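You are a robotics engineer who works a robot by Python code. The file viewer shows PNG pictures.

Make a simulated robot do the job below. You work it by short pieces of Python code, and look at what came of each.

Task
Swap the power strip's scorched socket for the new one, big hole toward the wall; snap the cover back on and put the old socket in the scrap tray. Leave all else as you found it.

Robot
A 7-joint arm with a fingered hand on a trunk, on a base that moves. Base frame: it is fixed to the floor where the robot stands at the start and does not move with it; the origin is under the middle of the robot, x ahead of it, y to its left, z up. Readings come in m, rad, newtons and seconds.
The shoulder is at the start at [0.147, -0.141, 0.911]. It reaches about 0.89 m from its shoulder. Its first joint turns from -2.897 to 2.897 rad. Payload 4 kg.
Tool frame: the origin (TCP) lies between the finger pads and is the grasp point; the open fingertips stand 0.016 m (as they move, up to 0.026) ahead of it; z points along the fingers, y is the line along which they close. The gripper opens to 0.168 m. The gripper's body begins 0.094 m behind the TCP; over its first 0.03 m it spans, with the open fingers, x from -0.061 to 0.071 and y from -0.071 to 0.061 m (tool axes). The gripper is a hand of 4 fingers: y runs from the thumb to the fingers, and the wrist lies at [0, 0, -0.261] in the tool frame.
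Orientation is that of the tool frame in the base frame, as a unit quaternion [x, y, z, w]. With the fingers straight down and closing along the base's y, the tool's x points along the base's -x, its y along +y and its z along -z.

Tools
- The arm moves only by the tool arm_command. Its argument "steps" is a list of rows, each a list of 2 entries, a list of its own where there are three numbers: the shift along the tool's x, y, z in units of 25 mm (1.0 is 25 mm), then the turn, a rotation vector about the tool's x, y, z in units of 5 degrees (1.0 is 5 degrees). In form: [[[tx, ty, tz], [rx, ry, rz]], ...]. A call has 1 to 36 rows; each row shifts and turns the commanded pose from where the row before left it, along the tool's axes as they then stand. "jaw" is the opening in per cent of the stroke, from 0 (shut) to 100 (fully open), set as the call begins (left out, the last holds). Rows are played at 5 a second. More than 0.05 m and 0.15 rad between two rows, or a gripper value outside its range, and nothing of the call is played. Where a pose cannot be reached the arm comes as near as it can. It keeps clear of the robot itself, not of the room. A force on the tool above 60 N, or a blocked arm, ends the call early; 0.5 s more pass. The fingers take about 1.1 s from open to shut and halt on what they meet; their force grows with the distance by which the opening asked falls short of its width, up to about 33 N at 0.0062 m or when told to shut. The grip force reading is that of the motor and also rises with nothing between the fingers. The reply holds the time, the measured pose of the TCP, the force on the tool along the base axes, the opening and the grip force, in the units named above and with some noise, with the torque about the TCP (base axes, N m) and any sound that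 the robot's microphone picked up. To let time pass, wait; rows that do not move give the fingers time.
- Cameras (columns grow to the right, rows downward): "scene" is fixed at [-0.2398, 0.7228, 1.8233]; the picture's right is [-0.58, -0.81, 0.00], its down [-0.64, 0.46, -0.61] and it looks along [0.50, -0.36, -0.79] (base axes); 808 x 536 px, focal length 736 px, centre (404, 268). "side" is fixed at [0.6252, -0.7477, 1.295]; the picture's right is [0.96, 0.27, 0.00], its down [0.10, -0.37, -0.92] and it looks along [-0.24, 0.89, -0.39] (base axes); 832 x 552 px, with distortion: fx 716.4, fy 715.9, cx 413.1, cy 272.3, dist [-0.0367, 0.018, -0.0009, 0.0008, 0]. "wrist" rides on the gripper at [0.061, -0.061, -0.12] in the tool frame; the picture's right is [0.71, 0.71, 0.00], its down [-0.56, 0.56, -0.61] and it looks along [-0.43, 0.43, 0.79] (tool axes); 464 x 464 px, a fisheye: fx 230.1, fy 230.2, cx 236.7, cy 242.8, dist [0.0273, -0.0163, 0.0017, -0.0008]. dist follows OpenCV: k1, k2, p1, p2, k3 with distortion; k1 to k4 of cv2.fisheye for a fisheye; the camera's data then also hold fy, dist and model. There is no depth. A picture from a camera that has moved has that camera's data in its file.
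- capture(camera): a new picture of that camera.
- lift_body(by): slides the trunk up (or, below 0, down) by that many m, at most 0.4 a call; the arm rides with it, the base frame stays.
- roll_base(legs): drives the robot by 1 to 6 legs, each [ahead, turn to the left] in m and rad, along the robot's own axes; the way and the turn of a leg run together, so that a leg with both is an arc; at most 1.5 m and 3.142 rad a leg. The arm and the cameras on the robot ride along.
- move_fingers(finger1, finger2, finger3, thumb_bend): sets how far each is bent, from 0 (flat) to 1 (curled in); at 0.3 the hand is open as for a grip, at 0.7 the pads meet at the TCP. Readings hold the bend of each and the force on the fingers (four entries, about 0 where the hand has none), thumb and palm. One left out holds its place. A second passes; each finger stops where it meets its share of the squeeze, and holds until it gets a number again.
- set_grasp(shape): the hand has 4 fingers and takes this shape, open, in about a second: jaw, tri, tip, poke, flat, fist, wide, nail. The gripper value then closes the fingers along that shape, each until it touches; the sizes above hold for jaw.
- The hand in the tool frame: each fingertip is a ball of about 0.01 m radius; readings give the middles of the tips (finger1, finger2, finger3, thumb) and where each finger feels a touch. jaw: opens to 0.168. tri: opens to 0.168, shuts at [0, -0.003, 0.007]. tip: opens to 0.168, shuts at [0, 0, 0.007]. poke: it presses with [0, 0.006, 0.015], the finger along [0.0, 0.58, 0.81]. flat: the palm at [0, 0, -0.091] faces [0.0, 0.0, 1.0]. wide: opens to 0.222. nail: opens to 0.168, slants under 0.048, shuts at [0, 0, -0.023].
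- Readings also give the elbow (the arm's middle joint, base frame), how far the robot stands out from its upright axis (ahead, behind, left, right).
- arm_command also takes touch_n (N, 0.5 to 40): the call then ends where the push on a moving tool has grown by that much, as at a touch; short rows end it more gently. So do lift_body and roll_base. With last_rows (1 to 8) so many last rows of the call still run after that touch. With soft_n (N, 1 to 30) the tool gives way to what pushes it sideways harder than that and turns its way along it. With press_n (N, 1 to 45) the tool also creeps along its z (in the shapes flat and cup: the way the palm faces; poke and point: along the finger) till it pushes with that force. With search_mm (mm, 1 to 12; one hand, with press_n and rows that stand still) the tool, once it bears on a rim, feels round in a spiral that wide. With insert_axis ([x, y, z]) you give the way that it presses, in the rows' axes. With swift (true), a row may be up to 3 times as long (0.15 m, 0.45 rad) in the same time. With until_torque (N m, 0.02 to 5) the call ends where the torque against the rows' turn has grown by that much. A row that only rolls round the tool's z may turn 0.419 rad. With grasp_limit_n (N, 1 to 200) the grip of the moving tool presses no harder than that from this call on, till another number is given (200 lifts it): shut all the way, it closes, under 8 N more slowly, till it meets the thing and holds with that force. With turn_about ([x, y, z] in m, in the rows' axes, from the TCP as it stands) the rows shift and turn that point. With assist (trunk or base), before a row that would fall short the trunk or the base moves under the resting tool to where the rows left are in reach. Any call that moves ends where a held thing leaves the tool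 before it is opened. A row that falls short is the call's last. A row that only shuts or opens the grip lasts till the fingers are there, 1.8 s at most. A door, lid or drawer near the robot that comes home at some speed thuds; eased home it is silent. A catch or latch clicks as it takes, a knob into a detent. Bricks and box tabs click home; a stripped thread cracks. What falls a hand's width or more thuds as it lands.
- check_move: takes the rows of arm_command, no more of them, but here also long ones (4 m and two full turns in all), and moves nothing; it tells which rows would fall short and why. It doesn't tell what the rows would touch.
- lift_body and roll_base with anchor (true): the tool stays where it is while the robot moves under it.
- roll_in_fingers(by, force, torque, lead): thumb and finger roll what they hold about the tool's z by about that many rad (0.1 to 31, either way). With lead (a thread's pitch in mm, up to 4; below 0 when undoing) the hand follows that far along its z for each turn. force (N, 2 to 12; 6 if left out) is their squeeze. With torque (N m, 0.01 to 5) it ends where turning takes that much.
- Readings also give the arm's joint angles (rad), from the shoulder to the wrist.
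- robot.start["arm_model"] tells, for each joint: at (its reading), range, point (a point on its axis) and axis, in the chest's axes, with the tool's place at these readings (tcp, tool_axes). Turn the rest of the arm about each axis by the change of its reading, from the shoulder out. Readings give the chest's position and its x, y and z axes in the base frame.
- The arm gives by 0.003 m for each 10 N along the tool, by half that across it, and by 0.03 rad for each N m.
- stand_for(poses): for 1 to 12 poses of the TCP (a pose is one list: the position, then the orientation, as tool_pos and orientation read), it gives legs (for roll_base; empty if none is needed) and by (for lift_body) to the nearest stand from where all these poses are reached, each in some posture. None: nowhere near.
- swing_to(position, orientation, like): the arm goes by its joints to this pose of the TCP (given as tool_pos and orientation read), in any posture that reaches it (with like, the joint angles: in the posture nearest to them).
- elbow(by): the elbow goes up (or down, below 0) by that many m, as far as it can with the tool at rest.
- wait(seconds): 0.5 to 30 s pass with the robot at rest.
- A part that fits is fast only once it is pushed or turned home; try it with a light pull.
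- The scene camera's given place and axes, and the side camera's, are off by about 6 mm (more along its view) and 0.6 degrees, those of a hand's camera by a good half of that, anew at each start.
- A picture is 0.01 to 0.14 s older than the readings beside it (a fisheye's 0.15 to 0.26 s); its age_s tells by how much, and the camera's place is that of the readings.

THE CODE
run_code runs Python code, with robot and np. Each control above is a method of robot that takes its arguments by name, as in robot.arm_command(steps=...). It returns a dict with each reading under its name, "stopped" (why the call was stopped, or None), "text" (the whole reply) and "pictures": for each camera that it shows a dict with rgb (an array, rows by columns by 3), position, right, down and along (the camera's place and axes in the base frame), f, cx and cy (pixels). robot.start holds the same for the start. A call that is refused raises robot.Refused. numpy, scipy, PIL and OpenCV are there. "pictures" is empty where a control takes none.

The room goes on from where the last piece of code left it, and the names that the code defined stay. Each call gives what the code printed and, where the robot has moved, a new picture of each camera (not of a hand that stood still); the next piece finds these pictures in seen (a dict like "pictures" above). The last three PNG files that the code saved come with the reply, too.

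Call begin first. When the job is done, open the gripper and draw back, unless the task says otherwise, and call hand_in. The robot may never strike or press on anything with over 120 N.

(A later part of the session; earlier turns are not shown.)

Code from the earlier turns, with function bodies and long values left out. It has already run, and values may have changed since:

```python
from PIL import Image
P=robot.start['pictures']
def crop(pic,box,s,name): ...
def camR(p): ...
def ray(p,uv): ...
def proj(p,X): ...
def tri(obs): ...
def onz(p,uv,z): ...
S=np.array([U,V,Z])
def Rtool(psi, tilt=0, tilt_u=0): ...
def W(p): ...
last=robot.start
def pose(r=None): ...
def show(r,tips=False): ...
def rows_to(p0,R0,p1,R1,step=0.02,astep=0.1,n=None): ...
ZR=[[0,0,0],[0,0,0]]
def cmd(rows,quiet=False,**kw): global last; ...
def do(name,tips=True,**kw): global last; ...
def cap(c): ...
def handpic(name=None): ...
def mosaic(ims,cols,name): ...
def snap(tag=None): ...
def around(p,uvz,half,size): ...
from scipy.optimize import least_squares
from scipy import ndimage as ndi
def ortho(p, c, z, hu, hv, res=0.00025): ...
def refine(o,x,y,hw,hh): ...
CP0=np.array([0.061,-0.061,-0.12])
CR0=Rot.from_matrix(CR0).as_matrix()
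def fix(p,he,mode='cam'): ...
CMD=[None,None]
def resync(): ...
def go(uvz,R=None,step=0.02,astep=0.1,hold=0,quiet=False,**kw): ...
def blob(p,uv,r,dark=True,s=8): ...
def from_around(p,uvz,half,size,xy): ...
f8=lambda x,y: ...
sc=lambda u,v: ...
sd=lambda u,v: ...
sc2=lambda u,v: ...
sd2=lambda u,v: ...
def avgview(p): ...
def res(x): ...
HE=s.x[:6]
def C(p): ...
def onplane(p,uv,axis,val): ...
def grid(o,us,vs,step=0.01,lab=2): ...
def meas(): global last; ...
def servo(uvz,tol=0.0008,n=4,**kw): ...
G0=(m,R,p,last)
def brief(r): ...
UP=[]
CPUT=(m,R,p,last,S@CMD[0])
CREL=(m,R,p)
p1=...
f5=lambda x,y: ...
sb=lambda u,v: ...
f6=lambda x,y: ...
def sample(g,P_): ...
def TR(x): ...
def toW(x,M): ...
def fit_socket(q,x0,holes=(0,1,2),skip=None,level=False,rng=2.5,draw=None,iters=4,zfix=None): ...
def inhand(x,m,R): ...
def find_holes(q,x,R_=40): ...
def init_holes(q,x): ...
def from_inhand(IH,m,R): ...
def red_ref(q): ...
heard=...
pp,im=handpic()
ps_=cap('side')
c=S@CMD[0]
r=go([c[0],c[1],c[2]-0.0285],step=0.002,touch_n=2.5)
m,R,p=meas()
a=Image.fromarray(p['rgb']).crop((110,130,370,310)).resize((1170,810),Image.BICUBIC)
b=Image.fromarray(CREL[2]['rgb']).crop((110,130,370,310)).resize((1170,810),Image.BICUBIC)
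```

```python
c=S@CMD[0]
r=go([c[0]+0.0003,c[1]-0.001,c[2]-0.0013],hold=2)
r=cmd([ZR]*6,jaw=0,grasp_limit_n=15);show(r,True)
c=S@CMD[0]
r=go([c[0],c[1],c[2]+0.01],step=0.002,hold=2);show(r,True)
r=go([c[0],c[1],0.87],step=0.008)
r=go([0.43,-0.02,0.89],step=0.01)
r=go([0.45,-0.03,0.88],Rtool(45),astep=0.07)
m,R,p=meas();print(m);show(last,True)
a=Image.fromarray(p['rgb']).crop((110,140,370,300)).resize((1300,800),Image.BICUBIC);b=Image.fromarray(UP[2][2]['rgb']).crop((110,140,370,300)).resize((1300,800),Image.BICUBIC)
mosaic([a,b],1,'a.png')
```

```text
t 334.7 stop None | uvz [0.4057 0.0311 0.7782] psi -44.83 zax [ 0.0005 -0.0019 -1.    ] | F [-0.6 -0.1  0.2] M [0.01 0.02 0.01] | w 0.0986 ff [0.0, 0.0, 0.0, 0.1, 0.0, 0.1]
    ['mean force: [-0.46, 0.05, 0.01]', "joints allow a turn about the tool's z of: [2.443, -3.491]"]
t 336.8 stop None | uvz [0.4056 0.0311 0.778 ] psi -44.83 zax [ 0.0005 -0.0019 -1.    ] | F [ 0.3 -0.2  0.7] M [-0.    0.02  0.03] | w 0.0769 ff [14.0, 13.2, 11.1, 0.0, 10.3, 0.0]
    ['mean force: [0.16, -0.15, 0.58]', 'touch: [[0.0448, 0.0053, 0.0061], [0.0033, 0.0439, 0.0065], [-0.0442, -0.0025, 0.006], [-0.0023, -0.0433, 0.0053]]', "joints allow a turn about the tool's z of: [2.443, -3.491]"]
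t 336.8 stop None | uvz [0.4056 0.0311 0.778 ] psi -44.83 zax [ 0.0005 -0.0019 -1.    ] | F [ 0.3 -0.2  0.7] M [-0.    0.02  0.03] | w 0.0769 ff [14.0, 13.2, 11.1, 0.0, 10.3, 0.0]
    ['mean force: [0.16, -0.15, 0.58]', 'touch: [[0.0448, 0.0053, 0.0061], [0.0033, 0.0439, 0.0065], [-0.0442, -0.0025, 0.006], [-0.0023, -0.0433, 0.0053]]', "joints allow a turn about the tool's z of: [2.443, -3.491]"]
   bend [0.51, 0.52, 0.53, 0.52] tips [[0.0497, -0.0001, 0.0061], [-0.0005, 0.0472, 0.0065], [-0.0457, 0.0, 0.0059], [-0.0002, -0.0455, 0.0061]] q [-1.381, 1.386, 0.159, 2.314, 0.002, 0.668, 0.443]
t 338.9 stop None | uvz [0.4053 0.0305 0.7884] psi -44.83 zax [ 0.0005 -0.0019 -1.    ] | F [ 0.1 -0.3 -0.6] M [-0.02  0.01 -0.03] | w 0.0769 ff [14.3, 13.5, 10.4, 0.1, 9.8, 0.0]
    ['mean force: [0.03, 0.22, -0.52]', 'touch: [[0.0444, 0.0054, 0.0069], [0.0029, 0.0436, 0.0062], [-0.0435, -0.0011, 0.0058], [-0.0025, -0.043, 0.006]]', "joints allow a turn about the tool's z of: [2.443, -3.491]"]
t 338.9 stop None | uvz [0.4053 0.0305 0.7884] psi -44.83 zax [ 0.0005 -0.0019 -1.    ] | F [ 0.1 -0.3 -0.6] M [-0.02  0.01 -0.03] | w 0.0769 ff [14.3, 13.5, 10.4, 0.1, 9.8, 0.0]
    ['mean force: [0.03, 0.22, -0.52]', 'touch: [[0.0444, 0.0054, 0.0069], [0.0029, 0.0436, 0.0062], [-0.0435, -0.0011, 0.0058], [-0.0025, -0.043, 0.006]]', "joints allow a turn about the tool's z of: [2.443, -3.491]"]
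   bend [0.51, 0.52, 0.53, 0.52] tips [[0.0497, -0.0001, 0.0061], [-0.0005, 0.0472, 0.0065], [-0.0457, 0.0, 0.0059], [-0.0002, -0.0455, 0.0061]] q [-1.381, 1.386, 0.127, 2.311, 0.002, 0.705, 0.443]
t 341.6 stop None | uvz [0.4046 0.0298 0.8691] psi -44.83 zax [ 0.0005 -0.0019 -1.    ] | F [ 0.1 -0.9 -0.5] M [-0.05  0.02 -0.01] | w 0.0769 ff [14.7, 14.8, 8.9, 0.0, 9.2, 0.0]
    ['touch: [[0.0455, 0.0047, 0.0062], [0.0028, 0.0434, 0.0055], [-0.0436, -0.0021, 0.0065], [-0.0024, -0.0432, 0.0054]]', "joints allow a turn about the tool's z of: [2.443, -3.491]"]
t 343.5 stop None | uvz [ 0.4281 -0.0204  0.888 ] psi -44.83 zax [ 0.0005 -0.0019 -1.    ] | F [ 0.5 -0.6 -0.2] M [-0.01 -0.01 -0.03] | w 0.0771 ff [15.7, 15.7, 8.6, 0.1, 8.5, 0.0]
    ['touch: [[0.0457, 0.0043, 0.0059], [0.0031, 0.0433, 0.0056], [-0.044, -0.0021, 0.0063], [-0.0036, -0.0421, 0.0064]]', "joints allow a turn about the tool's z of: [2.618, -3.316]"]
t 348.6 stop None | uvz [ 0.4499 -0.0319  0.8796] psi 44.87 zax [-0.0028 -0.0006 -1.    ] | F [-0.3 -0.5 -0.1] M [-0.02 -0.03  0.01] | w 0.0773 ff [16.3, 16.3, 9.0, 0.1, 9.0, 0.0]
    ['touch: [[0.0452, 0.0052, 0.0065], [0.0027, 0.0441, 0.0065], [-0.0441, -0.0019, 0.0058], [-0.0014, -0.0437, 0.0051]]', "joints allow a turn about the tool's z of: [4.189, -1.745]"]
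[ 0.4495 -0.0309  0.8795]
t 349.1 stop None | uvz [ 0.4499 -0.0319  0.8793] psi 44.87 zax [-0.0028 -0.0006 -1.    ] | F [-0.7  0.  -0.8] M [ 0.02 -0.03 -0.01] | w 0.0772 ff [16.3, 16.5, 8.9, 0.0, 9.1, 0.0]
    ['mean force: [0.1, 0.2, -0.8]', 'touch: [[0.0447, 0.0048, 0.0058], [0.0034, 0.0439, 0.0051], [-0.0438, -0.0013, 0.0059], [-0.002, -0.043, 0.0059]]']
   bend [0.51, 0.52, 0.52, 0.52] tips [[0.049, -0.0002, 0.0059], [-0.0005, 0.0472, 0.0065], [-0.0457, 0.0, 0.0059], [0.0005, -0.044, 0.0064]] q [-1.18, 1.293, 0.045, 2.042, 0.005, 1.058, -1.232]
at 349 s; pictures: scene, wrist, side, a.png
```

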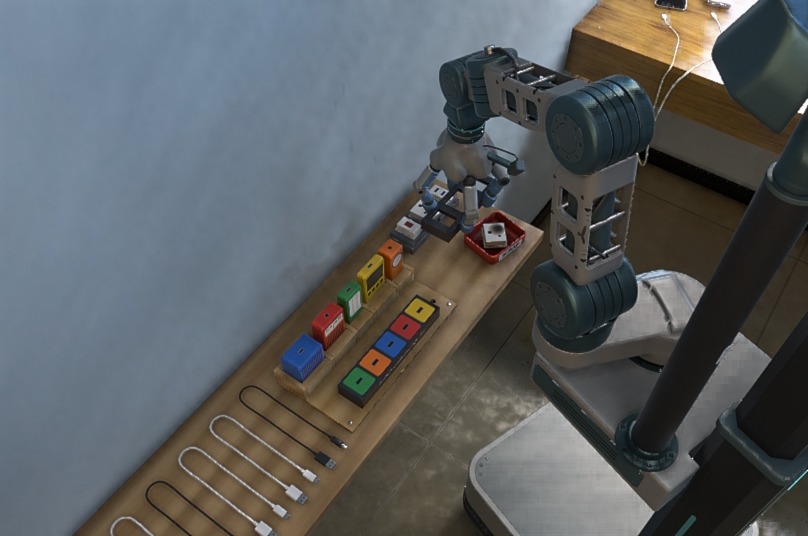

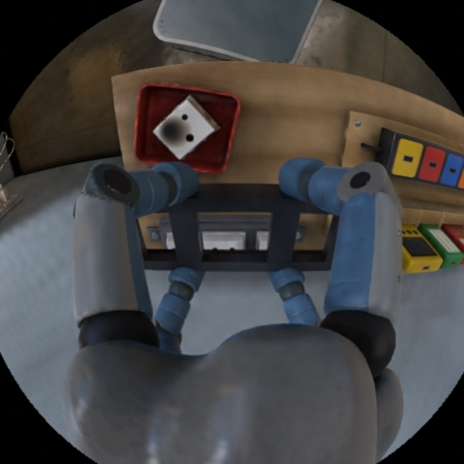

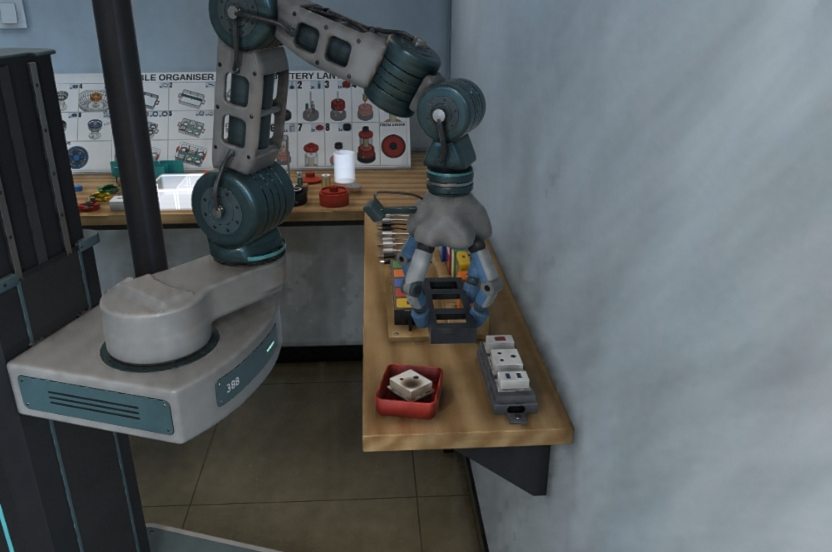

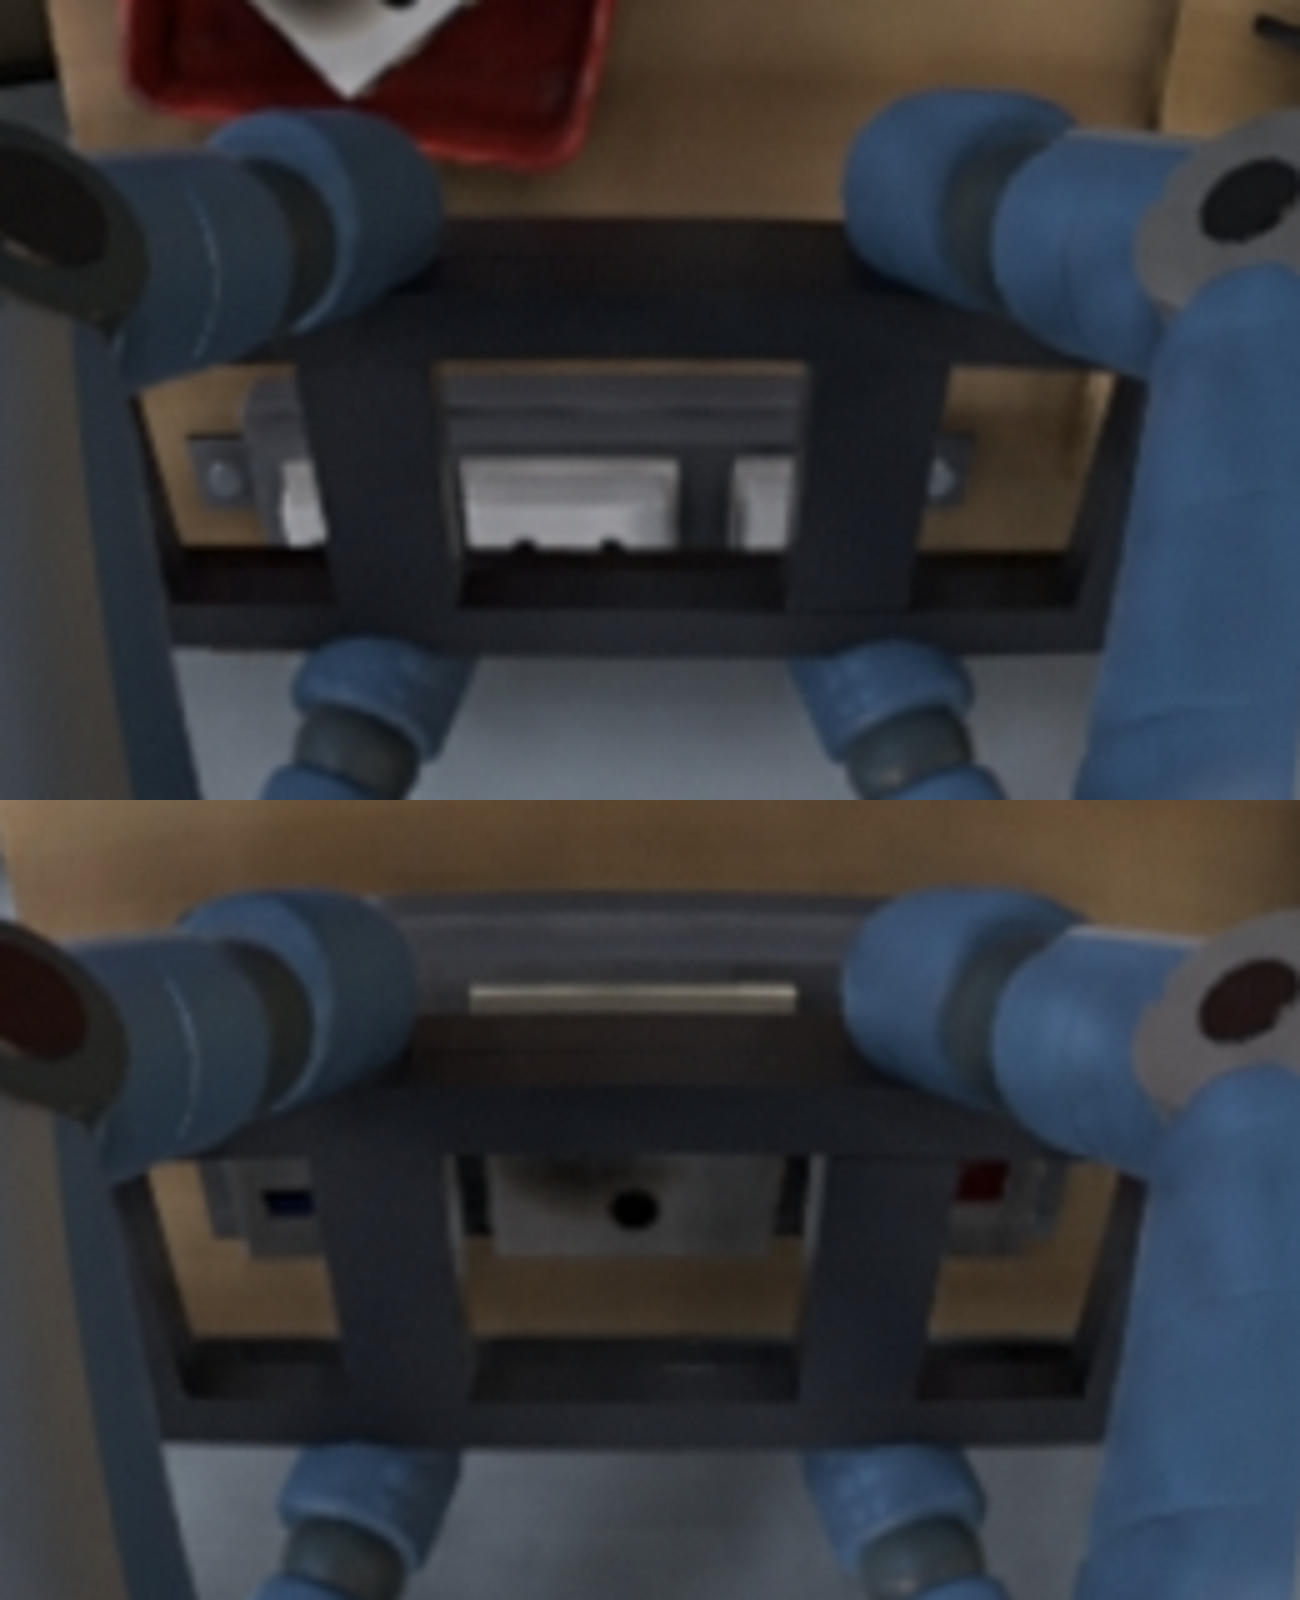

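```python
def toolcam(p):
    "the wrist camera in a nominal frame: TCP at (0,0,0), psi=45, level"
    q=dict(p);R=Rtool(45);q['position']=R@CP0;q['right'],q['down'],q['along']=CR0@R.T;q.pop('tcp',None);return fix(q,HE)
def edge(q,axis,val,rng_,z,sign=0,w=0.003):
    "edge at coordinate val on axis (0:u,1:v); returns offset & slope"
    g=ndi.spline_filter(np.log(q['rgb'].astype(float).sum(2)+15));ts=np.arange(*rng_,0.001);ss=np.arange(-w,w,0.0001)+val
    A,B=np.meshgrid(ss,ts);X=np.zeros(A.shape+(3,));X[...,axis]=A;X[...,1-axis]=B;X[...,2]=z
    rgb=q['rgb'].astype(float);px=proj(q,X.reshape(-1,3)@S).reshape(A.shape+(2,))
    G=0
    for ch in range(3):
        pr=ndi.map_coordinates(rgb[...,ch],[px[...,1],px[...,0]],order=3);pr=ndi.uniform_filter1d(pr,3,axis=0);G=G+np.gradient(pr,axis=1)**2
    e=ss[G.argmax(1)];return np.c_[ts,e]
def cover_meas(p):
    q=toolcam(p);zt=0.0015;out={}
    def line(pts):
        s=least_squares(lambda y:(y[0]+y[1]*pts[:,0]-pts[:,1])*1e4,[np.median(pts[:,1]),0],loss='cauchy',x_scale=[1e-3,1e-2]);return s.x
    a=line(np.r_[edge(q,0,-0.020,(-0.018,0.018),zt),edge(q,0,-0.020,(0.043,0.052),zt),edge(q,0,-0.020,(-0.052,-0.043),zt)])
    b=line(np.r_[edge(q,0,0.0285,(-0.018,0.018),zt),edge(q,0,0.0285,(0.052,0.066),zt),edge(q,0,0.0285,(-0.066,-0.052),zt)])
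    d=line(edge(q,0,-0.0285,(-0.018,0.018),zt-0.02))
    l=np.median(edge(q,1,0.040,(-0.016,0.004),zt)[:,1]);r_=np.median(edge(q,1,-0.040,(-0.016,0.004),zt)[:,1])
    print('win front %.4f (%.2f deg)  back %.4f (%.2f deg)  foot %.4f (%.2f deg) | side windows %.4f %.4f mid %.4f'%(a[0],-np.degrees(a[1]),b[0],-np.degrees(b[1]),d[0],-np.degrees(d[1]),l,r_,(l+r_)/2))
for u_ in UP:cover_meas(u_[2])
cover_meas(CPUT[2]);cover_meas(p)
ims=[Image.fromarray(np.clip(grid(*ortho(toolcam(x),[0,0],0.0015,0.045,0.09,0.00014)).astype(float)*1.6,0,255).astype(np.uint8)) for x in (p,UP[2][2],G0[2])]
mosaic(ims,1,'a.png')
```

```text
win front -0.0186 (-0.17 deg)  back 0.0300 (0.12 deg)  foot -0.0292 (0.03 deg) | side windows 0.0406 -0.0406 mid 0.0000
win front -0.0185 (-0.05 deg)  back 0.0301 (0.04 deg)  foot -0.0315 (-0.02 deg) | side windows 0.0399 -0.0396 mid 0.0001
win front -0.0185 (-0.24 deg)  back 0.0306 (-0.45 deg)  foot -0.0306 (-0.22 deg) | side windows 0.0397 -0.0393 mid 0.0002
win front -0.0183 (0.55 deg)  back 0.0311 (0.05 deg)  foot -0.0284 (-0.26 deg) | side windows 0.0401 -0.0393 mid 0.0004
win front -0.0177 (-0.28 deg)  back 0.0314 (-0.02 deg)  foot -0.0275 (-0.43 deg) | side windows 0.0388 -0.0412 mid -0.0012
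at 349 s; pictures: a.png
```

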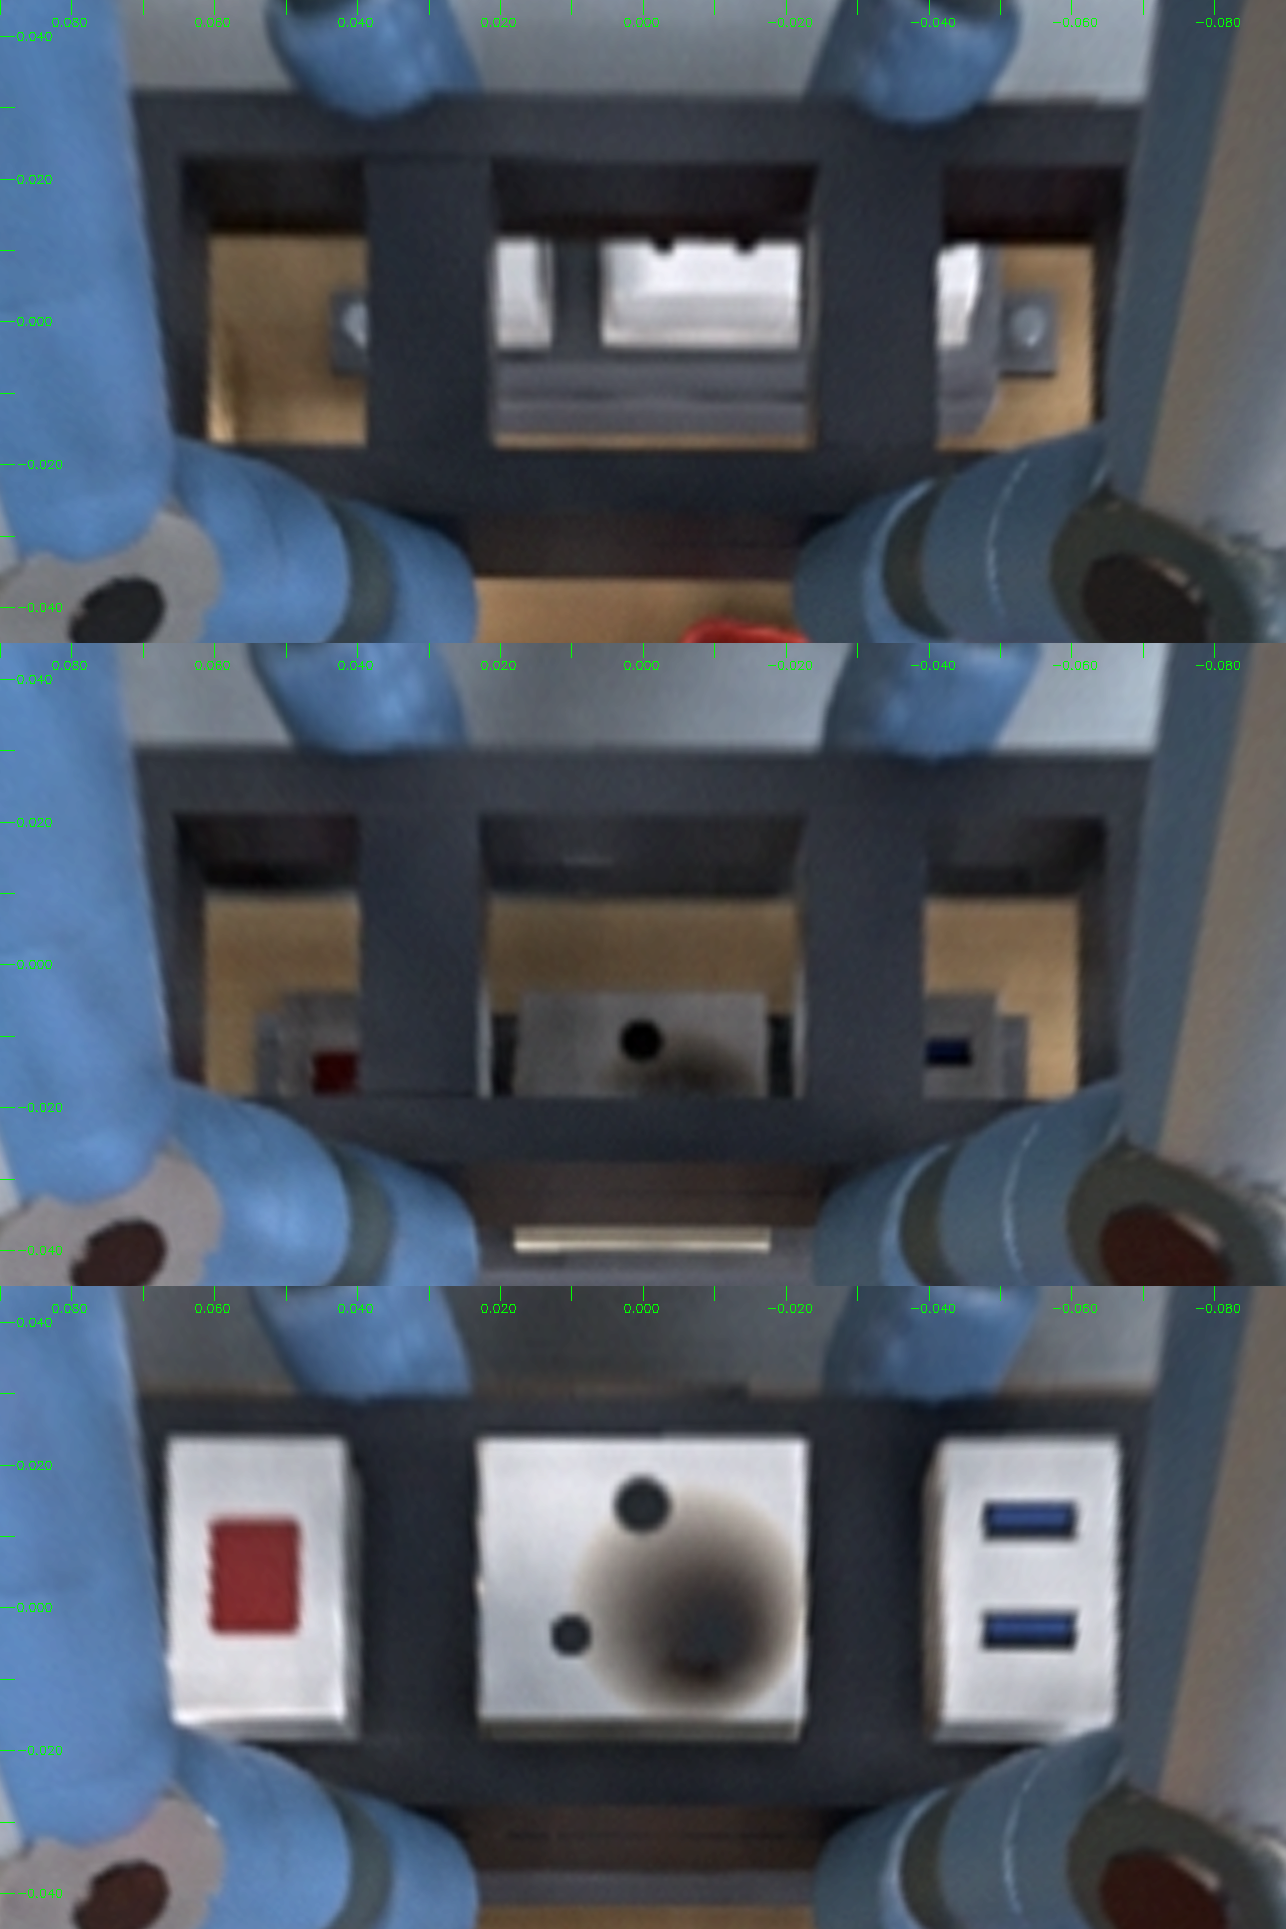

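```python
TG=np.array([0.5313,-0.0439])
r=go([0.52,TG[1],0.87],Rtool(45.2),step=0.01)
r=go([*TG,0.84],step=0.005,touch_n=3)
m,R,p=servo([*TG,0.835],touch_n=3)
c=S@CMD[0]
r=go([c[0],c[1],c[2]-0.02],step=0.002,touch_n=2.5)
m,R,p=meas();print(m,UP[0][0]);show(last,True);cover_meas(p)
ims=[Image.fromarray(np.clip(grid(*ortho(toolcam(x),[0,0],0.0015,0.045,0.09,0.00014)).astype(float)*1.6,0,255).astype(np.uint8)) for x in (p,UP[0][2])]
mosaic(ims,1,'a.png')
pp,im=handpic();im.resize((1000,1000)).save('b.png')
```

```text
t 351.2 stop None | uvz [ 0.5198 -0.0448  0.8684] psi 45.46 zax [-0.0013  0.0055 -1.    ] | F [-0.6  0.2 -0.7] M [ 0.01 -0.03 -0.01] | w 0.0772 ff [16.4, 16.3, 8.8, 0.0, 8.8, 0.0]
    ['touch: [[0.0446, 0.0047, 0.006], [0.0022, 0.0439, 0.0058], [-0.0443, -0.0014, 0.0062], [-0.0017, -0.0432, 0.0054]]', "joints allow a turn about the tool's z of: [4.189, -1.92]"]
t 353.1 stop None | uvz [ 0.5303 -0.0437  0.8382] psi 45.46 zax [ 0.0015  0.0062 -1.    ] | F [-0.   0.2 -1.4] M [-0.03  0.03  0.03] | w 0.0772 ff [16.4, 16.5, 9.1, 0.0, 9.3, 0.0]
    ['touch: [[0.0439, 0.0052, 0.0056], [0.0031, 0.0438, 0.0062], [-0.0438, -0.0019, 0.006], [-0.0021, -0.0426, 0.0059]]', "joints allow a turn about the tool's z of: [4.189, -1.92]"]
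servo [ 0.5311 -0.0444  0.8357] cmd [ 0.5324 -0.0433  0.8368] z [ 0.0012  0.0044 -1.    ] psi 45.43
t 358.2 stop None | uvz [ 0.5312 -0.0446  0.8156] psi 45.46 zax [ 0.0015  0.0062 -1.    ] | F [ 0.6  0.5 -0.6] M [ 0.   -0.02  0.01] | w 0.0772 ff [17.2, 16.6, 8.9, 0.0, 8.1, 0.0]
    ['touch: [[0.0445, 0.0048, 0.0063], [0.0035, 0.0435, 0.0066], [-0.0432, -0.0023, 0.0058], [-0.0029, -0.0436, 0.0059]]', "joints allow a turn about the tool's z of: [4.189, -1.92]"]
[ 0.531  -0.0445  0.8165] [ 0.5319 -0.0449  0.8137]
t 358.8 stop None | uvz [ 0.5312 -0.0447  0.8157] psi 45.46 zax [ 0.0015  0.0062 -1.    ] | F [-0.2  0.1 -0.6] M [0.   0.   0.05] | w 0.0773 ff [17.3, 16.5, 8.7, 0.0, 8.2, 0.0]
    ['mean force: [-0.45, -0.31, -0.75]', 'touch: [[0.0451, 0.004, 0.0059], [0.0025, 0.0441, 0.0059], [-0.044, -0.0023, 0.0063], [-0.0034, -0.0436, 0.0056]]']
   bend [0.51, 0.52, 0.53, 0.52] tips [[0.049, -0.0002, 0.0059], [-0.0005, 0.0472, 0.0065], [-0.0457, 0.0, 0.0059], [-0.0001, -0.046, 0.0053]] q [-1.115, 1.166, 0.391, 1.817, -0.007, 0.935, -1.169]
win front -0.0173 (-0.60 deg)  back 0.0314 (-0.00 deg)  foot -0.0292 (-0.04 deg) | side windows 0.0388 -0.0418 mid -0.0015
at 359 s; pictures: scene, wrist, side, a.png, b.png
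```

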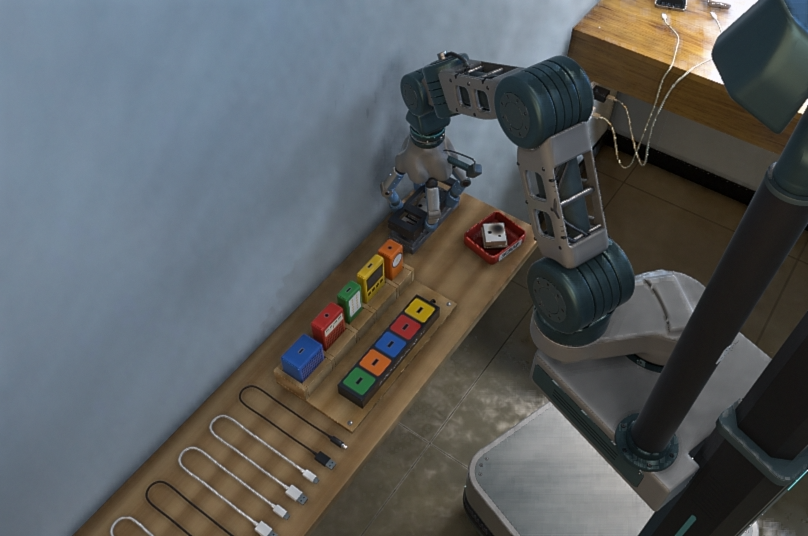

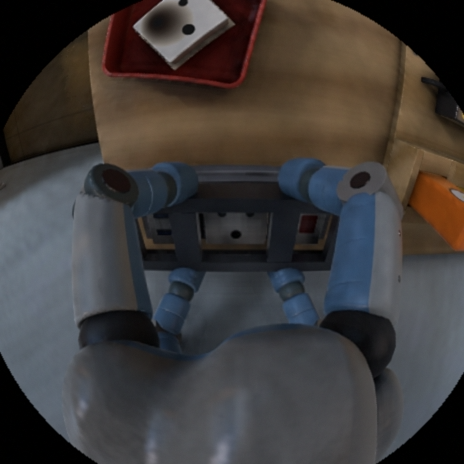

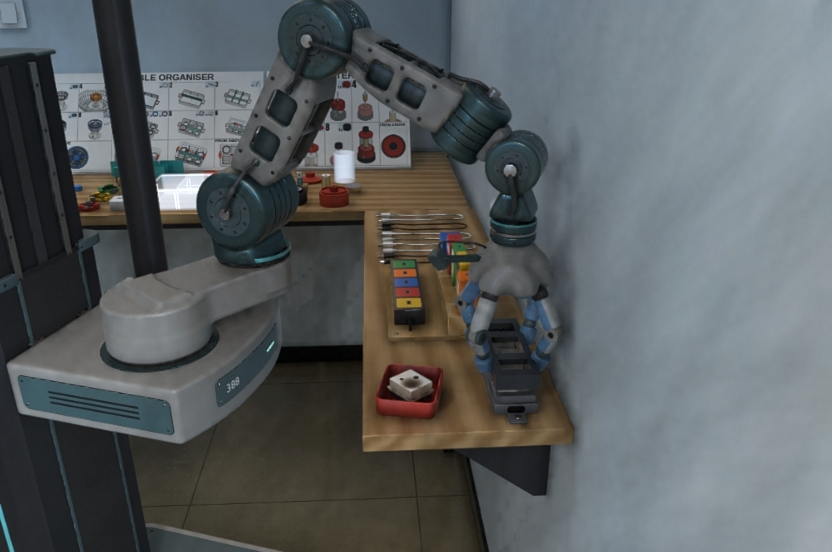

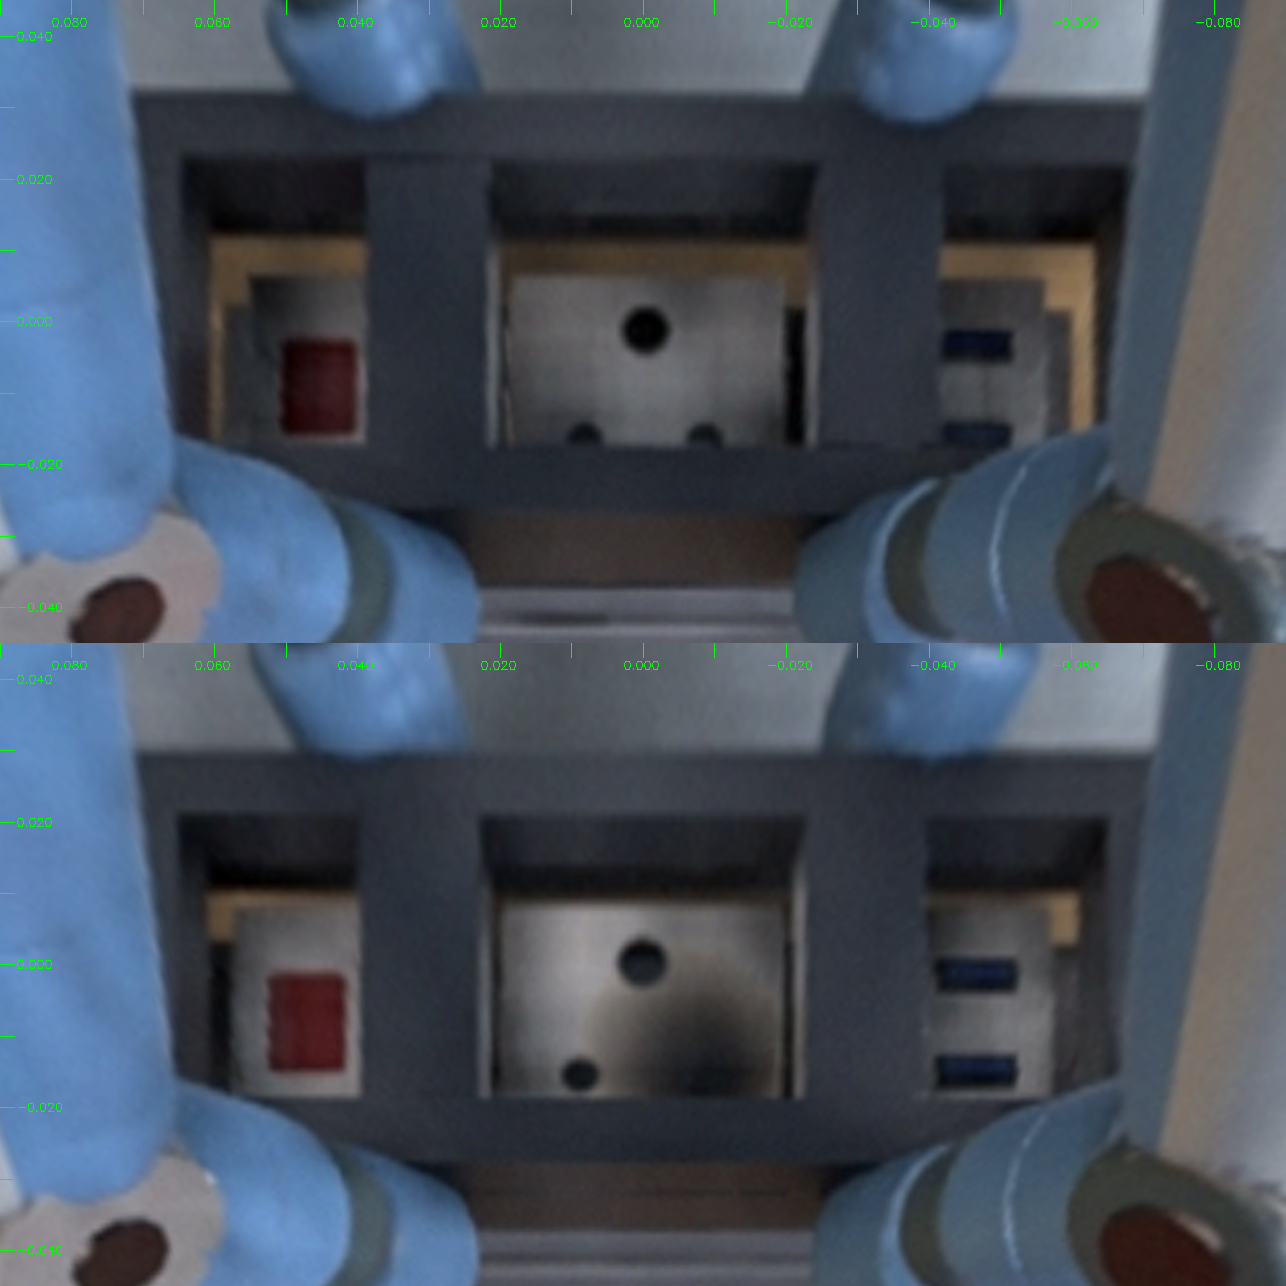

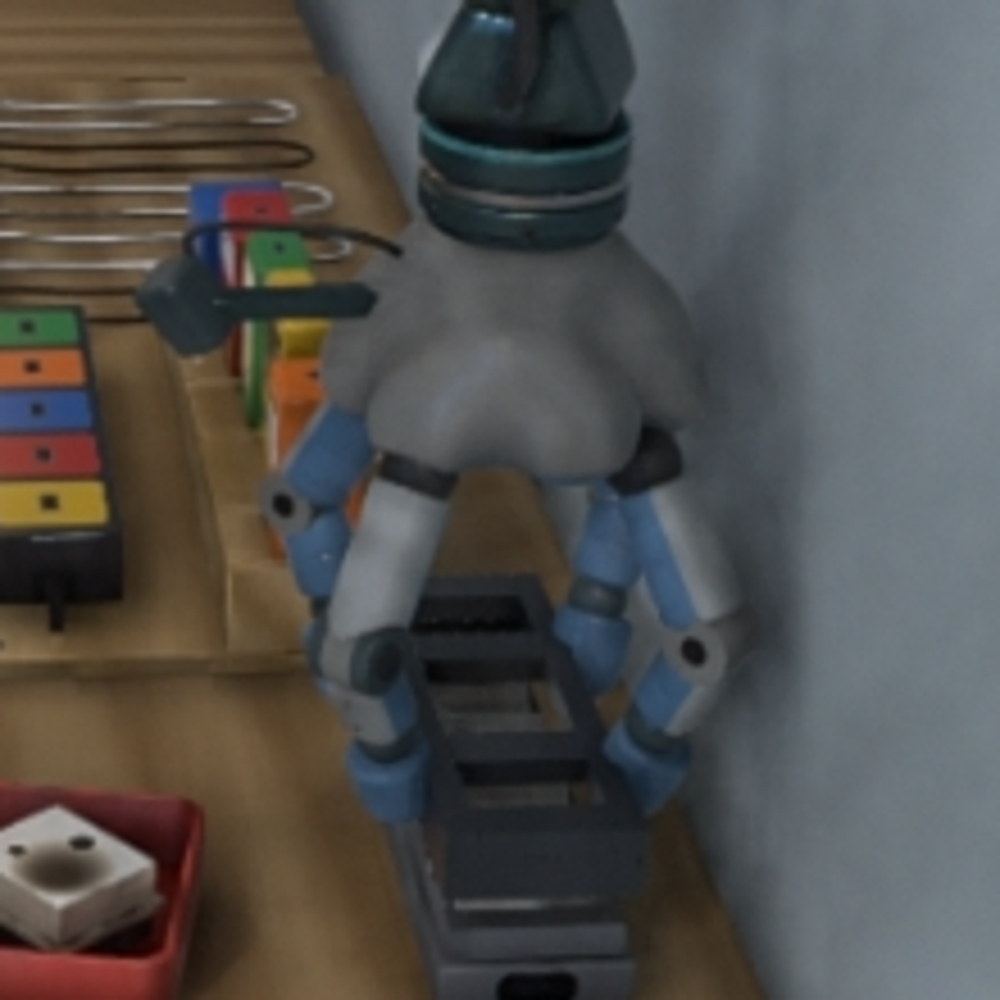

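```python
c=S@CMD[0]+np.array([-0.0006,0.0010,0])
for i in range(1,22):
    r=go([c[0],c[1],c[2]-0.001*i],hold=2,quiet=True);f=brief(r)
    if r['stopped'] or np.linalg.norm(f)>4:break
m,R,p=meas();print(m,S@CMD[0]);show(last,True)
ims=[Image.fromarray(np.clip(grid(*ortho(toolcam(x),[0,0],0.0015,0.045,0.09,0.00014)).astype(float)*1.6,0,255).astype(np.uint8)) for x in (p,G0[2])]
mosaic(ims,1,'a.png')
pp,im=handpic();im.resize((1000,1000)).save('b.png')
```

```text
[ 0.53   -0.043   0.8158] F [ 0.1  0.1 -0.6] M [-0.01  0.   -0.01] w 0.0772 [17.3, 16.7, 8.7, 0.0, 8.2, 0.0]  
[ 0.5301 -0.0429  0.8156] F [ 0.1 -0.2 -0.6] M [ 0.   -0.02  0.01] w 0.0772 [17.3, 16.8, 8.8, 0.0, 8.3, 0.0]  
[ 0.531  -0.0416  0.8139] F [-0.1  0.4 -0.8] M [-0.01 -0.01  0.01] w 0.0772 [17.1, 16.7, 9.0, 0.1, 8.6, 0.1]  
[ 0.5312 -0.042   0.8102] F [-0.  -0.3 -0.5] M [0.   0.03 0.  ] w 0.0771 [17.2, 16.7, 9.1, 0.1, 8.7, 0.0]  
[ 0.5306 -0.0424  0.8097] F [ 0.1 -0.2 -0.4] M [ 0.01 -0.01  0.03] w 0.0772 [16.6, 15.9, 9.1, 0.1, 8.3, 0.0]  
[ 0.5308 -0.0435  0.8106] F [-0.1 -0.1 -0.6] M [-0.01  0.01  0.02] w 0.0771 [16.8, 15.9, 9.0, 0.0, 8.0, 0.0]  
[ 0.5305 -0.0425  0.8078] F [-0.   0.1 -0.6] M [ 0.03 -0.01 -0.03] w 0.0775 [17.0, 15.7, 8.9, 0.1, 7.7, 0.1]  
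[ 0.5306 -0.0435  0.8071] F [-0.1  0.  -0.5] M [-0.02 -0.   -0.01] w 0.0771 [16.9, 15.8, 8.8, 0.1, 7.9, 0.0]  
[ 0.5313 -0.0426  0.8073] F [ 0.  -0.4 -0.4] M [-0.04  0.   -0.01] w 0.0771 [17.0, 15.8, 8.8, 0.0, 7.6, 0.1]  
[ 0.5313 -0.0426  0.8073] F [-0.   0.1 -0.6] M [ 0.02 -0.02  0.01] w 0.0771 [16.9, 16.0, 8.8, 0.0, 7.7, 0.0]  
[ 0.5319 -0.0435  0.8046] F [ 2.  -0.   1.4] M [-0.02 -0.08 -0.01] w 0.0772 [16.6, 16.5, 8.8, 0.0, 7.3, 0.0]  
[ 0.5319 -0.0436  0.8045] F [2.6 0.3 2.7] M [-0.   -0.1   0.01] w 0.0769 [16.3, 16.8, 9.2, 0.0, 7.1, 0.0]  
[ 0.5306 -0.043   0.8025] F [ 2.   0.1 -0.2] M [ 0.03 -0.   -0.09] w 0.0769 [16.5, 17.3, 8.8, 0.0, 7.7, 0.1]  
[ 0.5306 -0.0429  0.8025] F [ 1.5 -0.1 -0.2] M [ 0.01 -0.07 -0.09] w 0.0769 [16.7, 17.2, 8.8, 0.0, 8.0, 0.1]  
[ 0.5317 -0.0427  0.8006] F [0.9 0.1 0. ] M [ 0.02  0.   -0.08] w 0.0769 [17.0, 16.8, 8.6, 0.0, 7.8, 0.0]  
[ 0.5309 -0.0426  0.7988] F [1.9 0.5 0.4] M [ 0.04 -0.03 -0.07] w 0.0769 [16.3, 17.5, 9.0, 0.1, 7.8, 0.0]  
[ 0.5309 -0.0426  0.7988] F [2.2 0.2 0.1] M [ 0.02 -0.05 -0.06] w 0.0769 [16.4, 17.6, 9.0, 0.0, 7.7, 0.1]  
[ 0.5314 -0.0428  0.7975] F [2.2 0.3 0.1] M [ 0.04 -0.04 -0.11] w 0.0769 [16.3, 17.5, 9.0, 0.0, 7.8, 0.1]  
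[ 0.5314 -0.0428  0.7975] F [2.7 0.8 0.3] M [ 0.03 -0.02 -0.11] w 0.0769 [16.4, 17.6, 9.1, 0.0, 7.9, 0.1]  
[ 0.5299 -0.043   0.7958] F [ 0.8 -0.2 -0.3] M [ 0.02 -0.03 -0.04] w 0.0769 [17.1, 17.0, 8.3, 0.0, 7.8, 0.0]  
[ 0.5325 -0.0423  0.794 ] F [ 2.1 -0.4 -0.2] M [-0.01  0.01 -0.05] w 0.0769 [16.7, 17.6, 8.8, 0.0, 7.8, 0.0]  
[ 0.5319 -0.0426  0.7944] [ 0.5318 -0.0423  0.7958]
t 382.4 stop None | uvz [ 0.5325 -0.0423  0.794 ] psi 45.23 zax [ 0.0004  0.0045 -1.    ] | F [ 1.6 -0.6 -0.5] M [ 0.03 -0.05 -0.09] | w 0.0769 ff [16.8, 17.5, 8.8, 0.1, 7.7, 0.0]
    ['mean force: [1.89, 0.12, 0.12]', 'touch: [[0.0455, 0.0036, 0.0058], [0.0031, 0.0451, 0.0055], [-0.0434, -0.0017, 0.0064], [-0.0036, -0.0424, 0.0064]]']
   bend [0.51, 0.52, 0.53, 0.52] tips [[0.049, -0.0002, 0.0059], [-0.0005, 0.0472, 0.0065], [-0.0466, 0.0, 0.006], [0.0001, -0.0456, 0.0063]] q [-1.117, 1.166, 0.431, 1.843, -0.007, 0.867, -1.164]
at 382 s; pictures: scene, wrist, side, a.png, b.png
```

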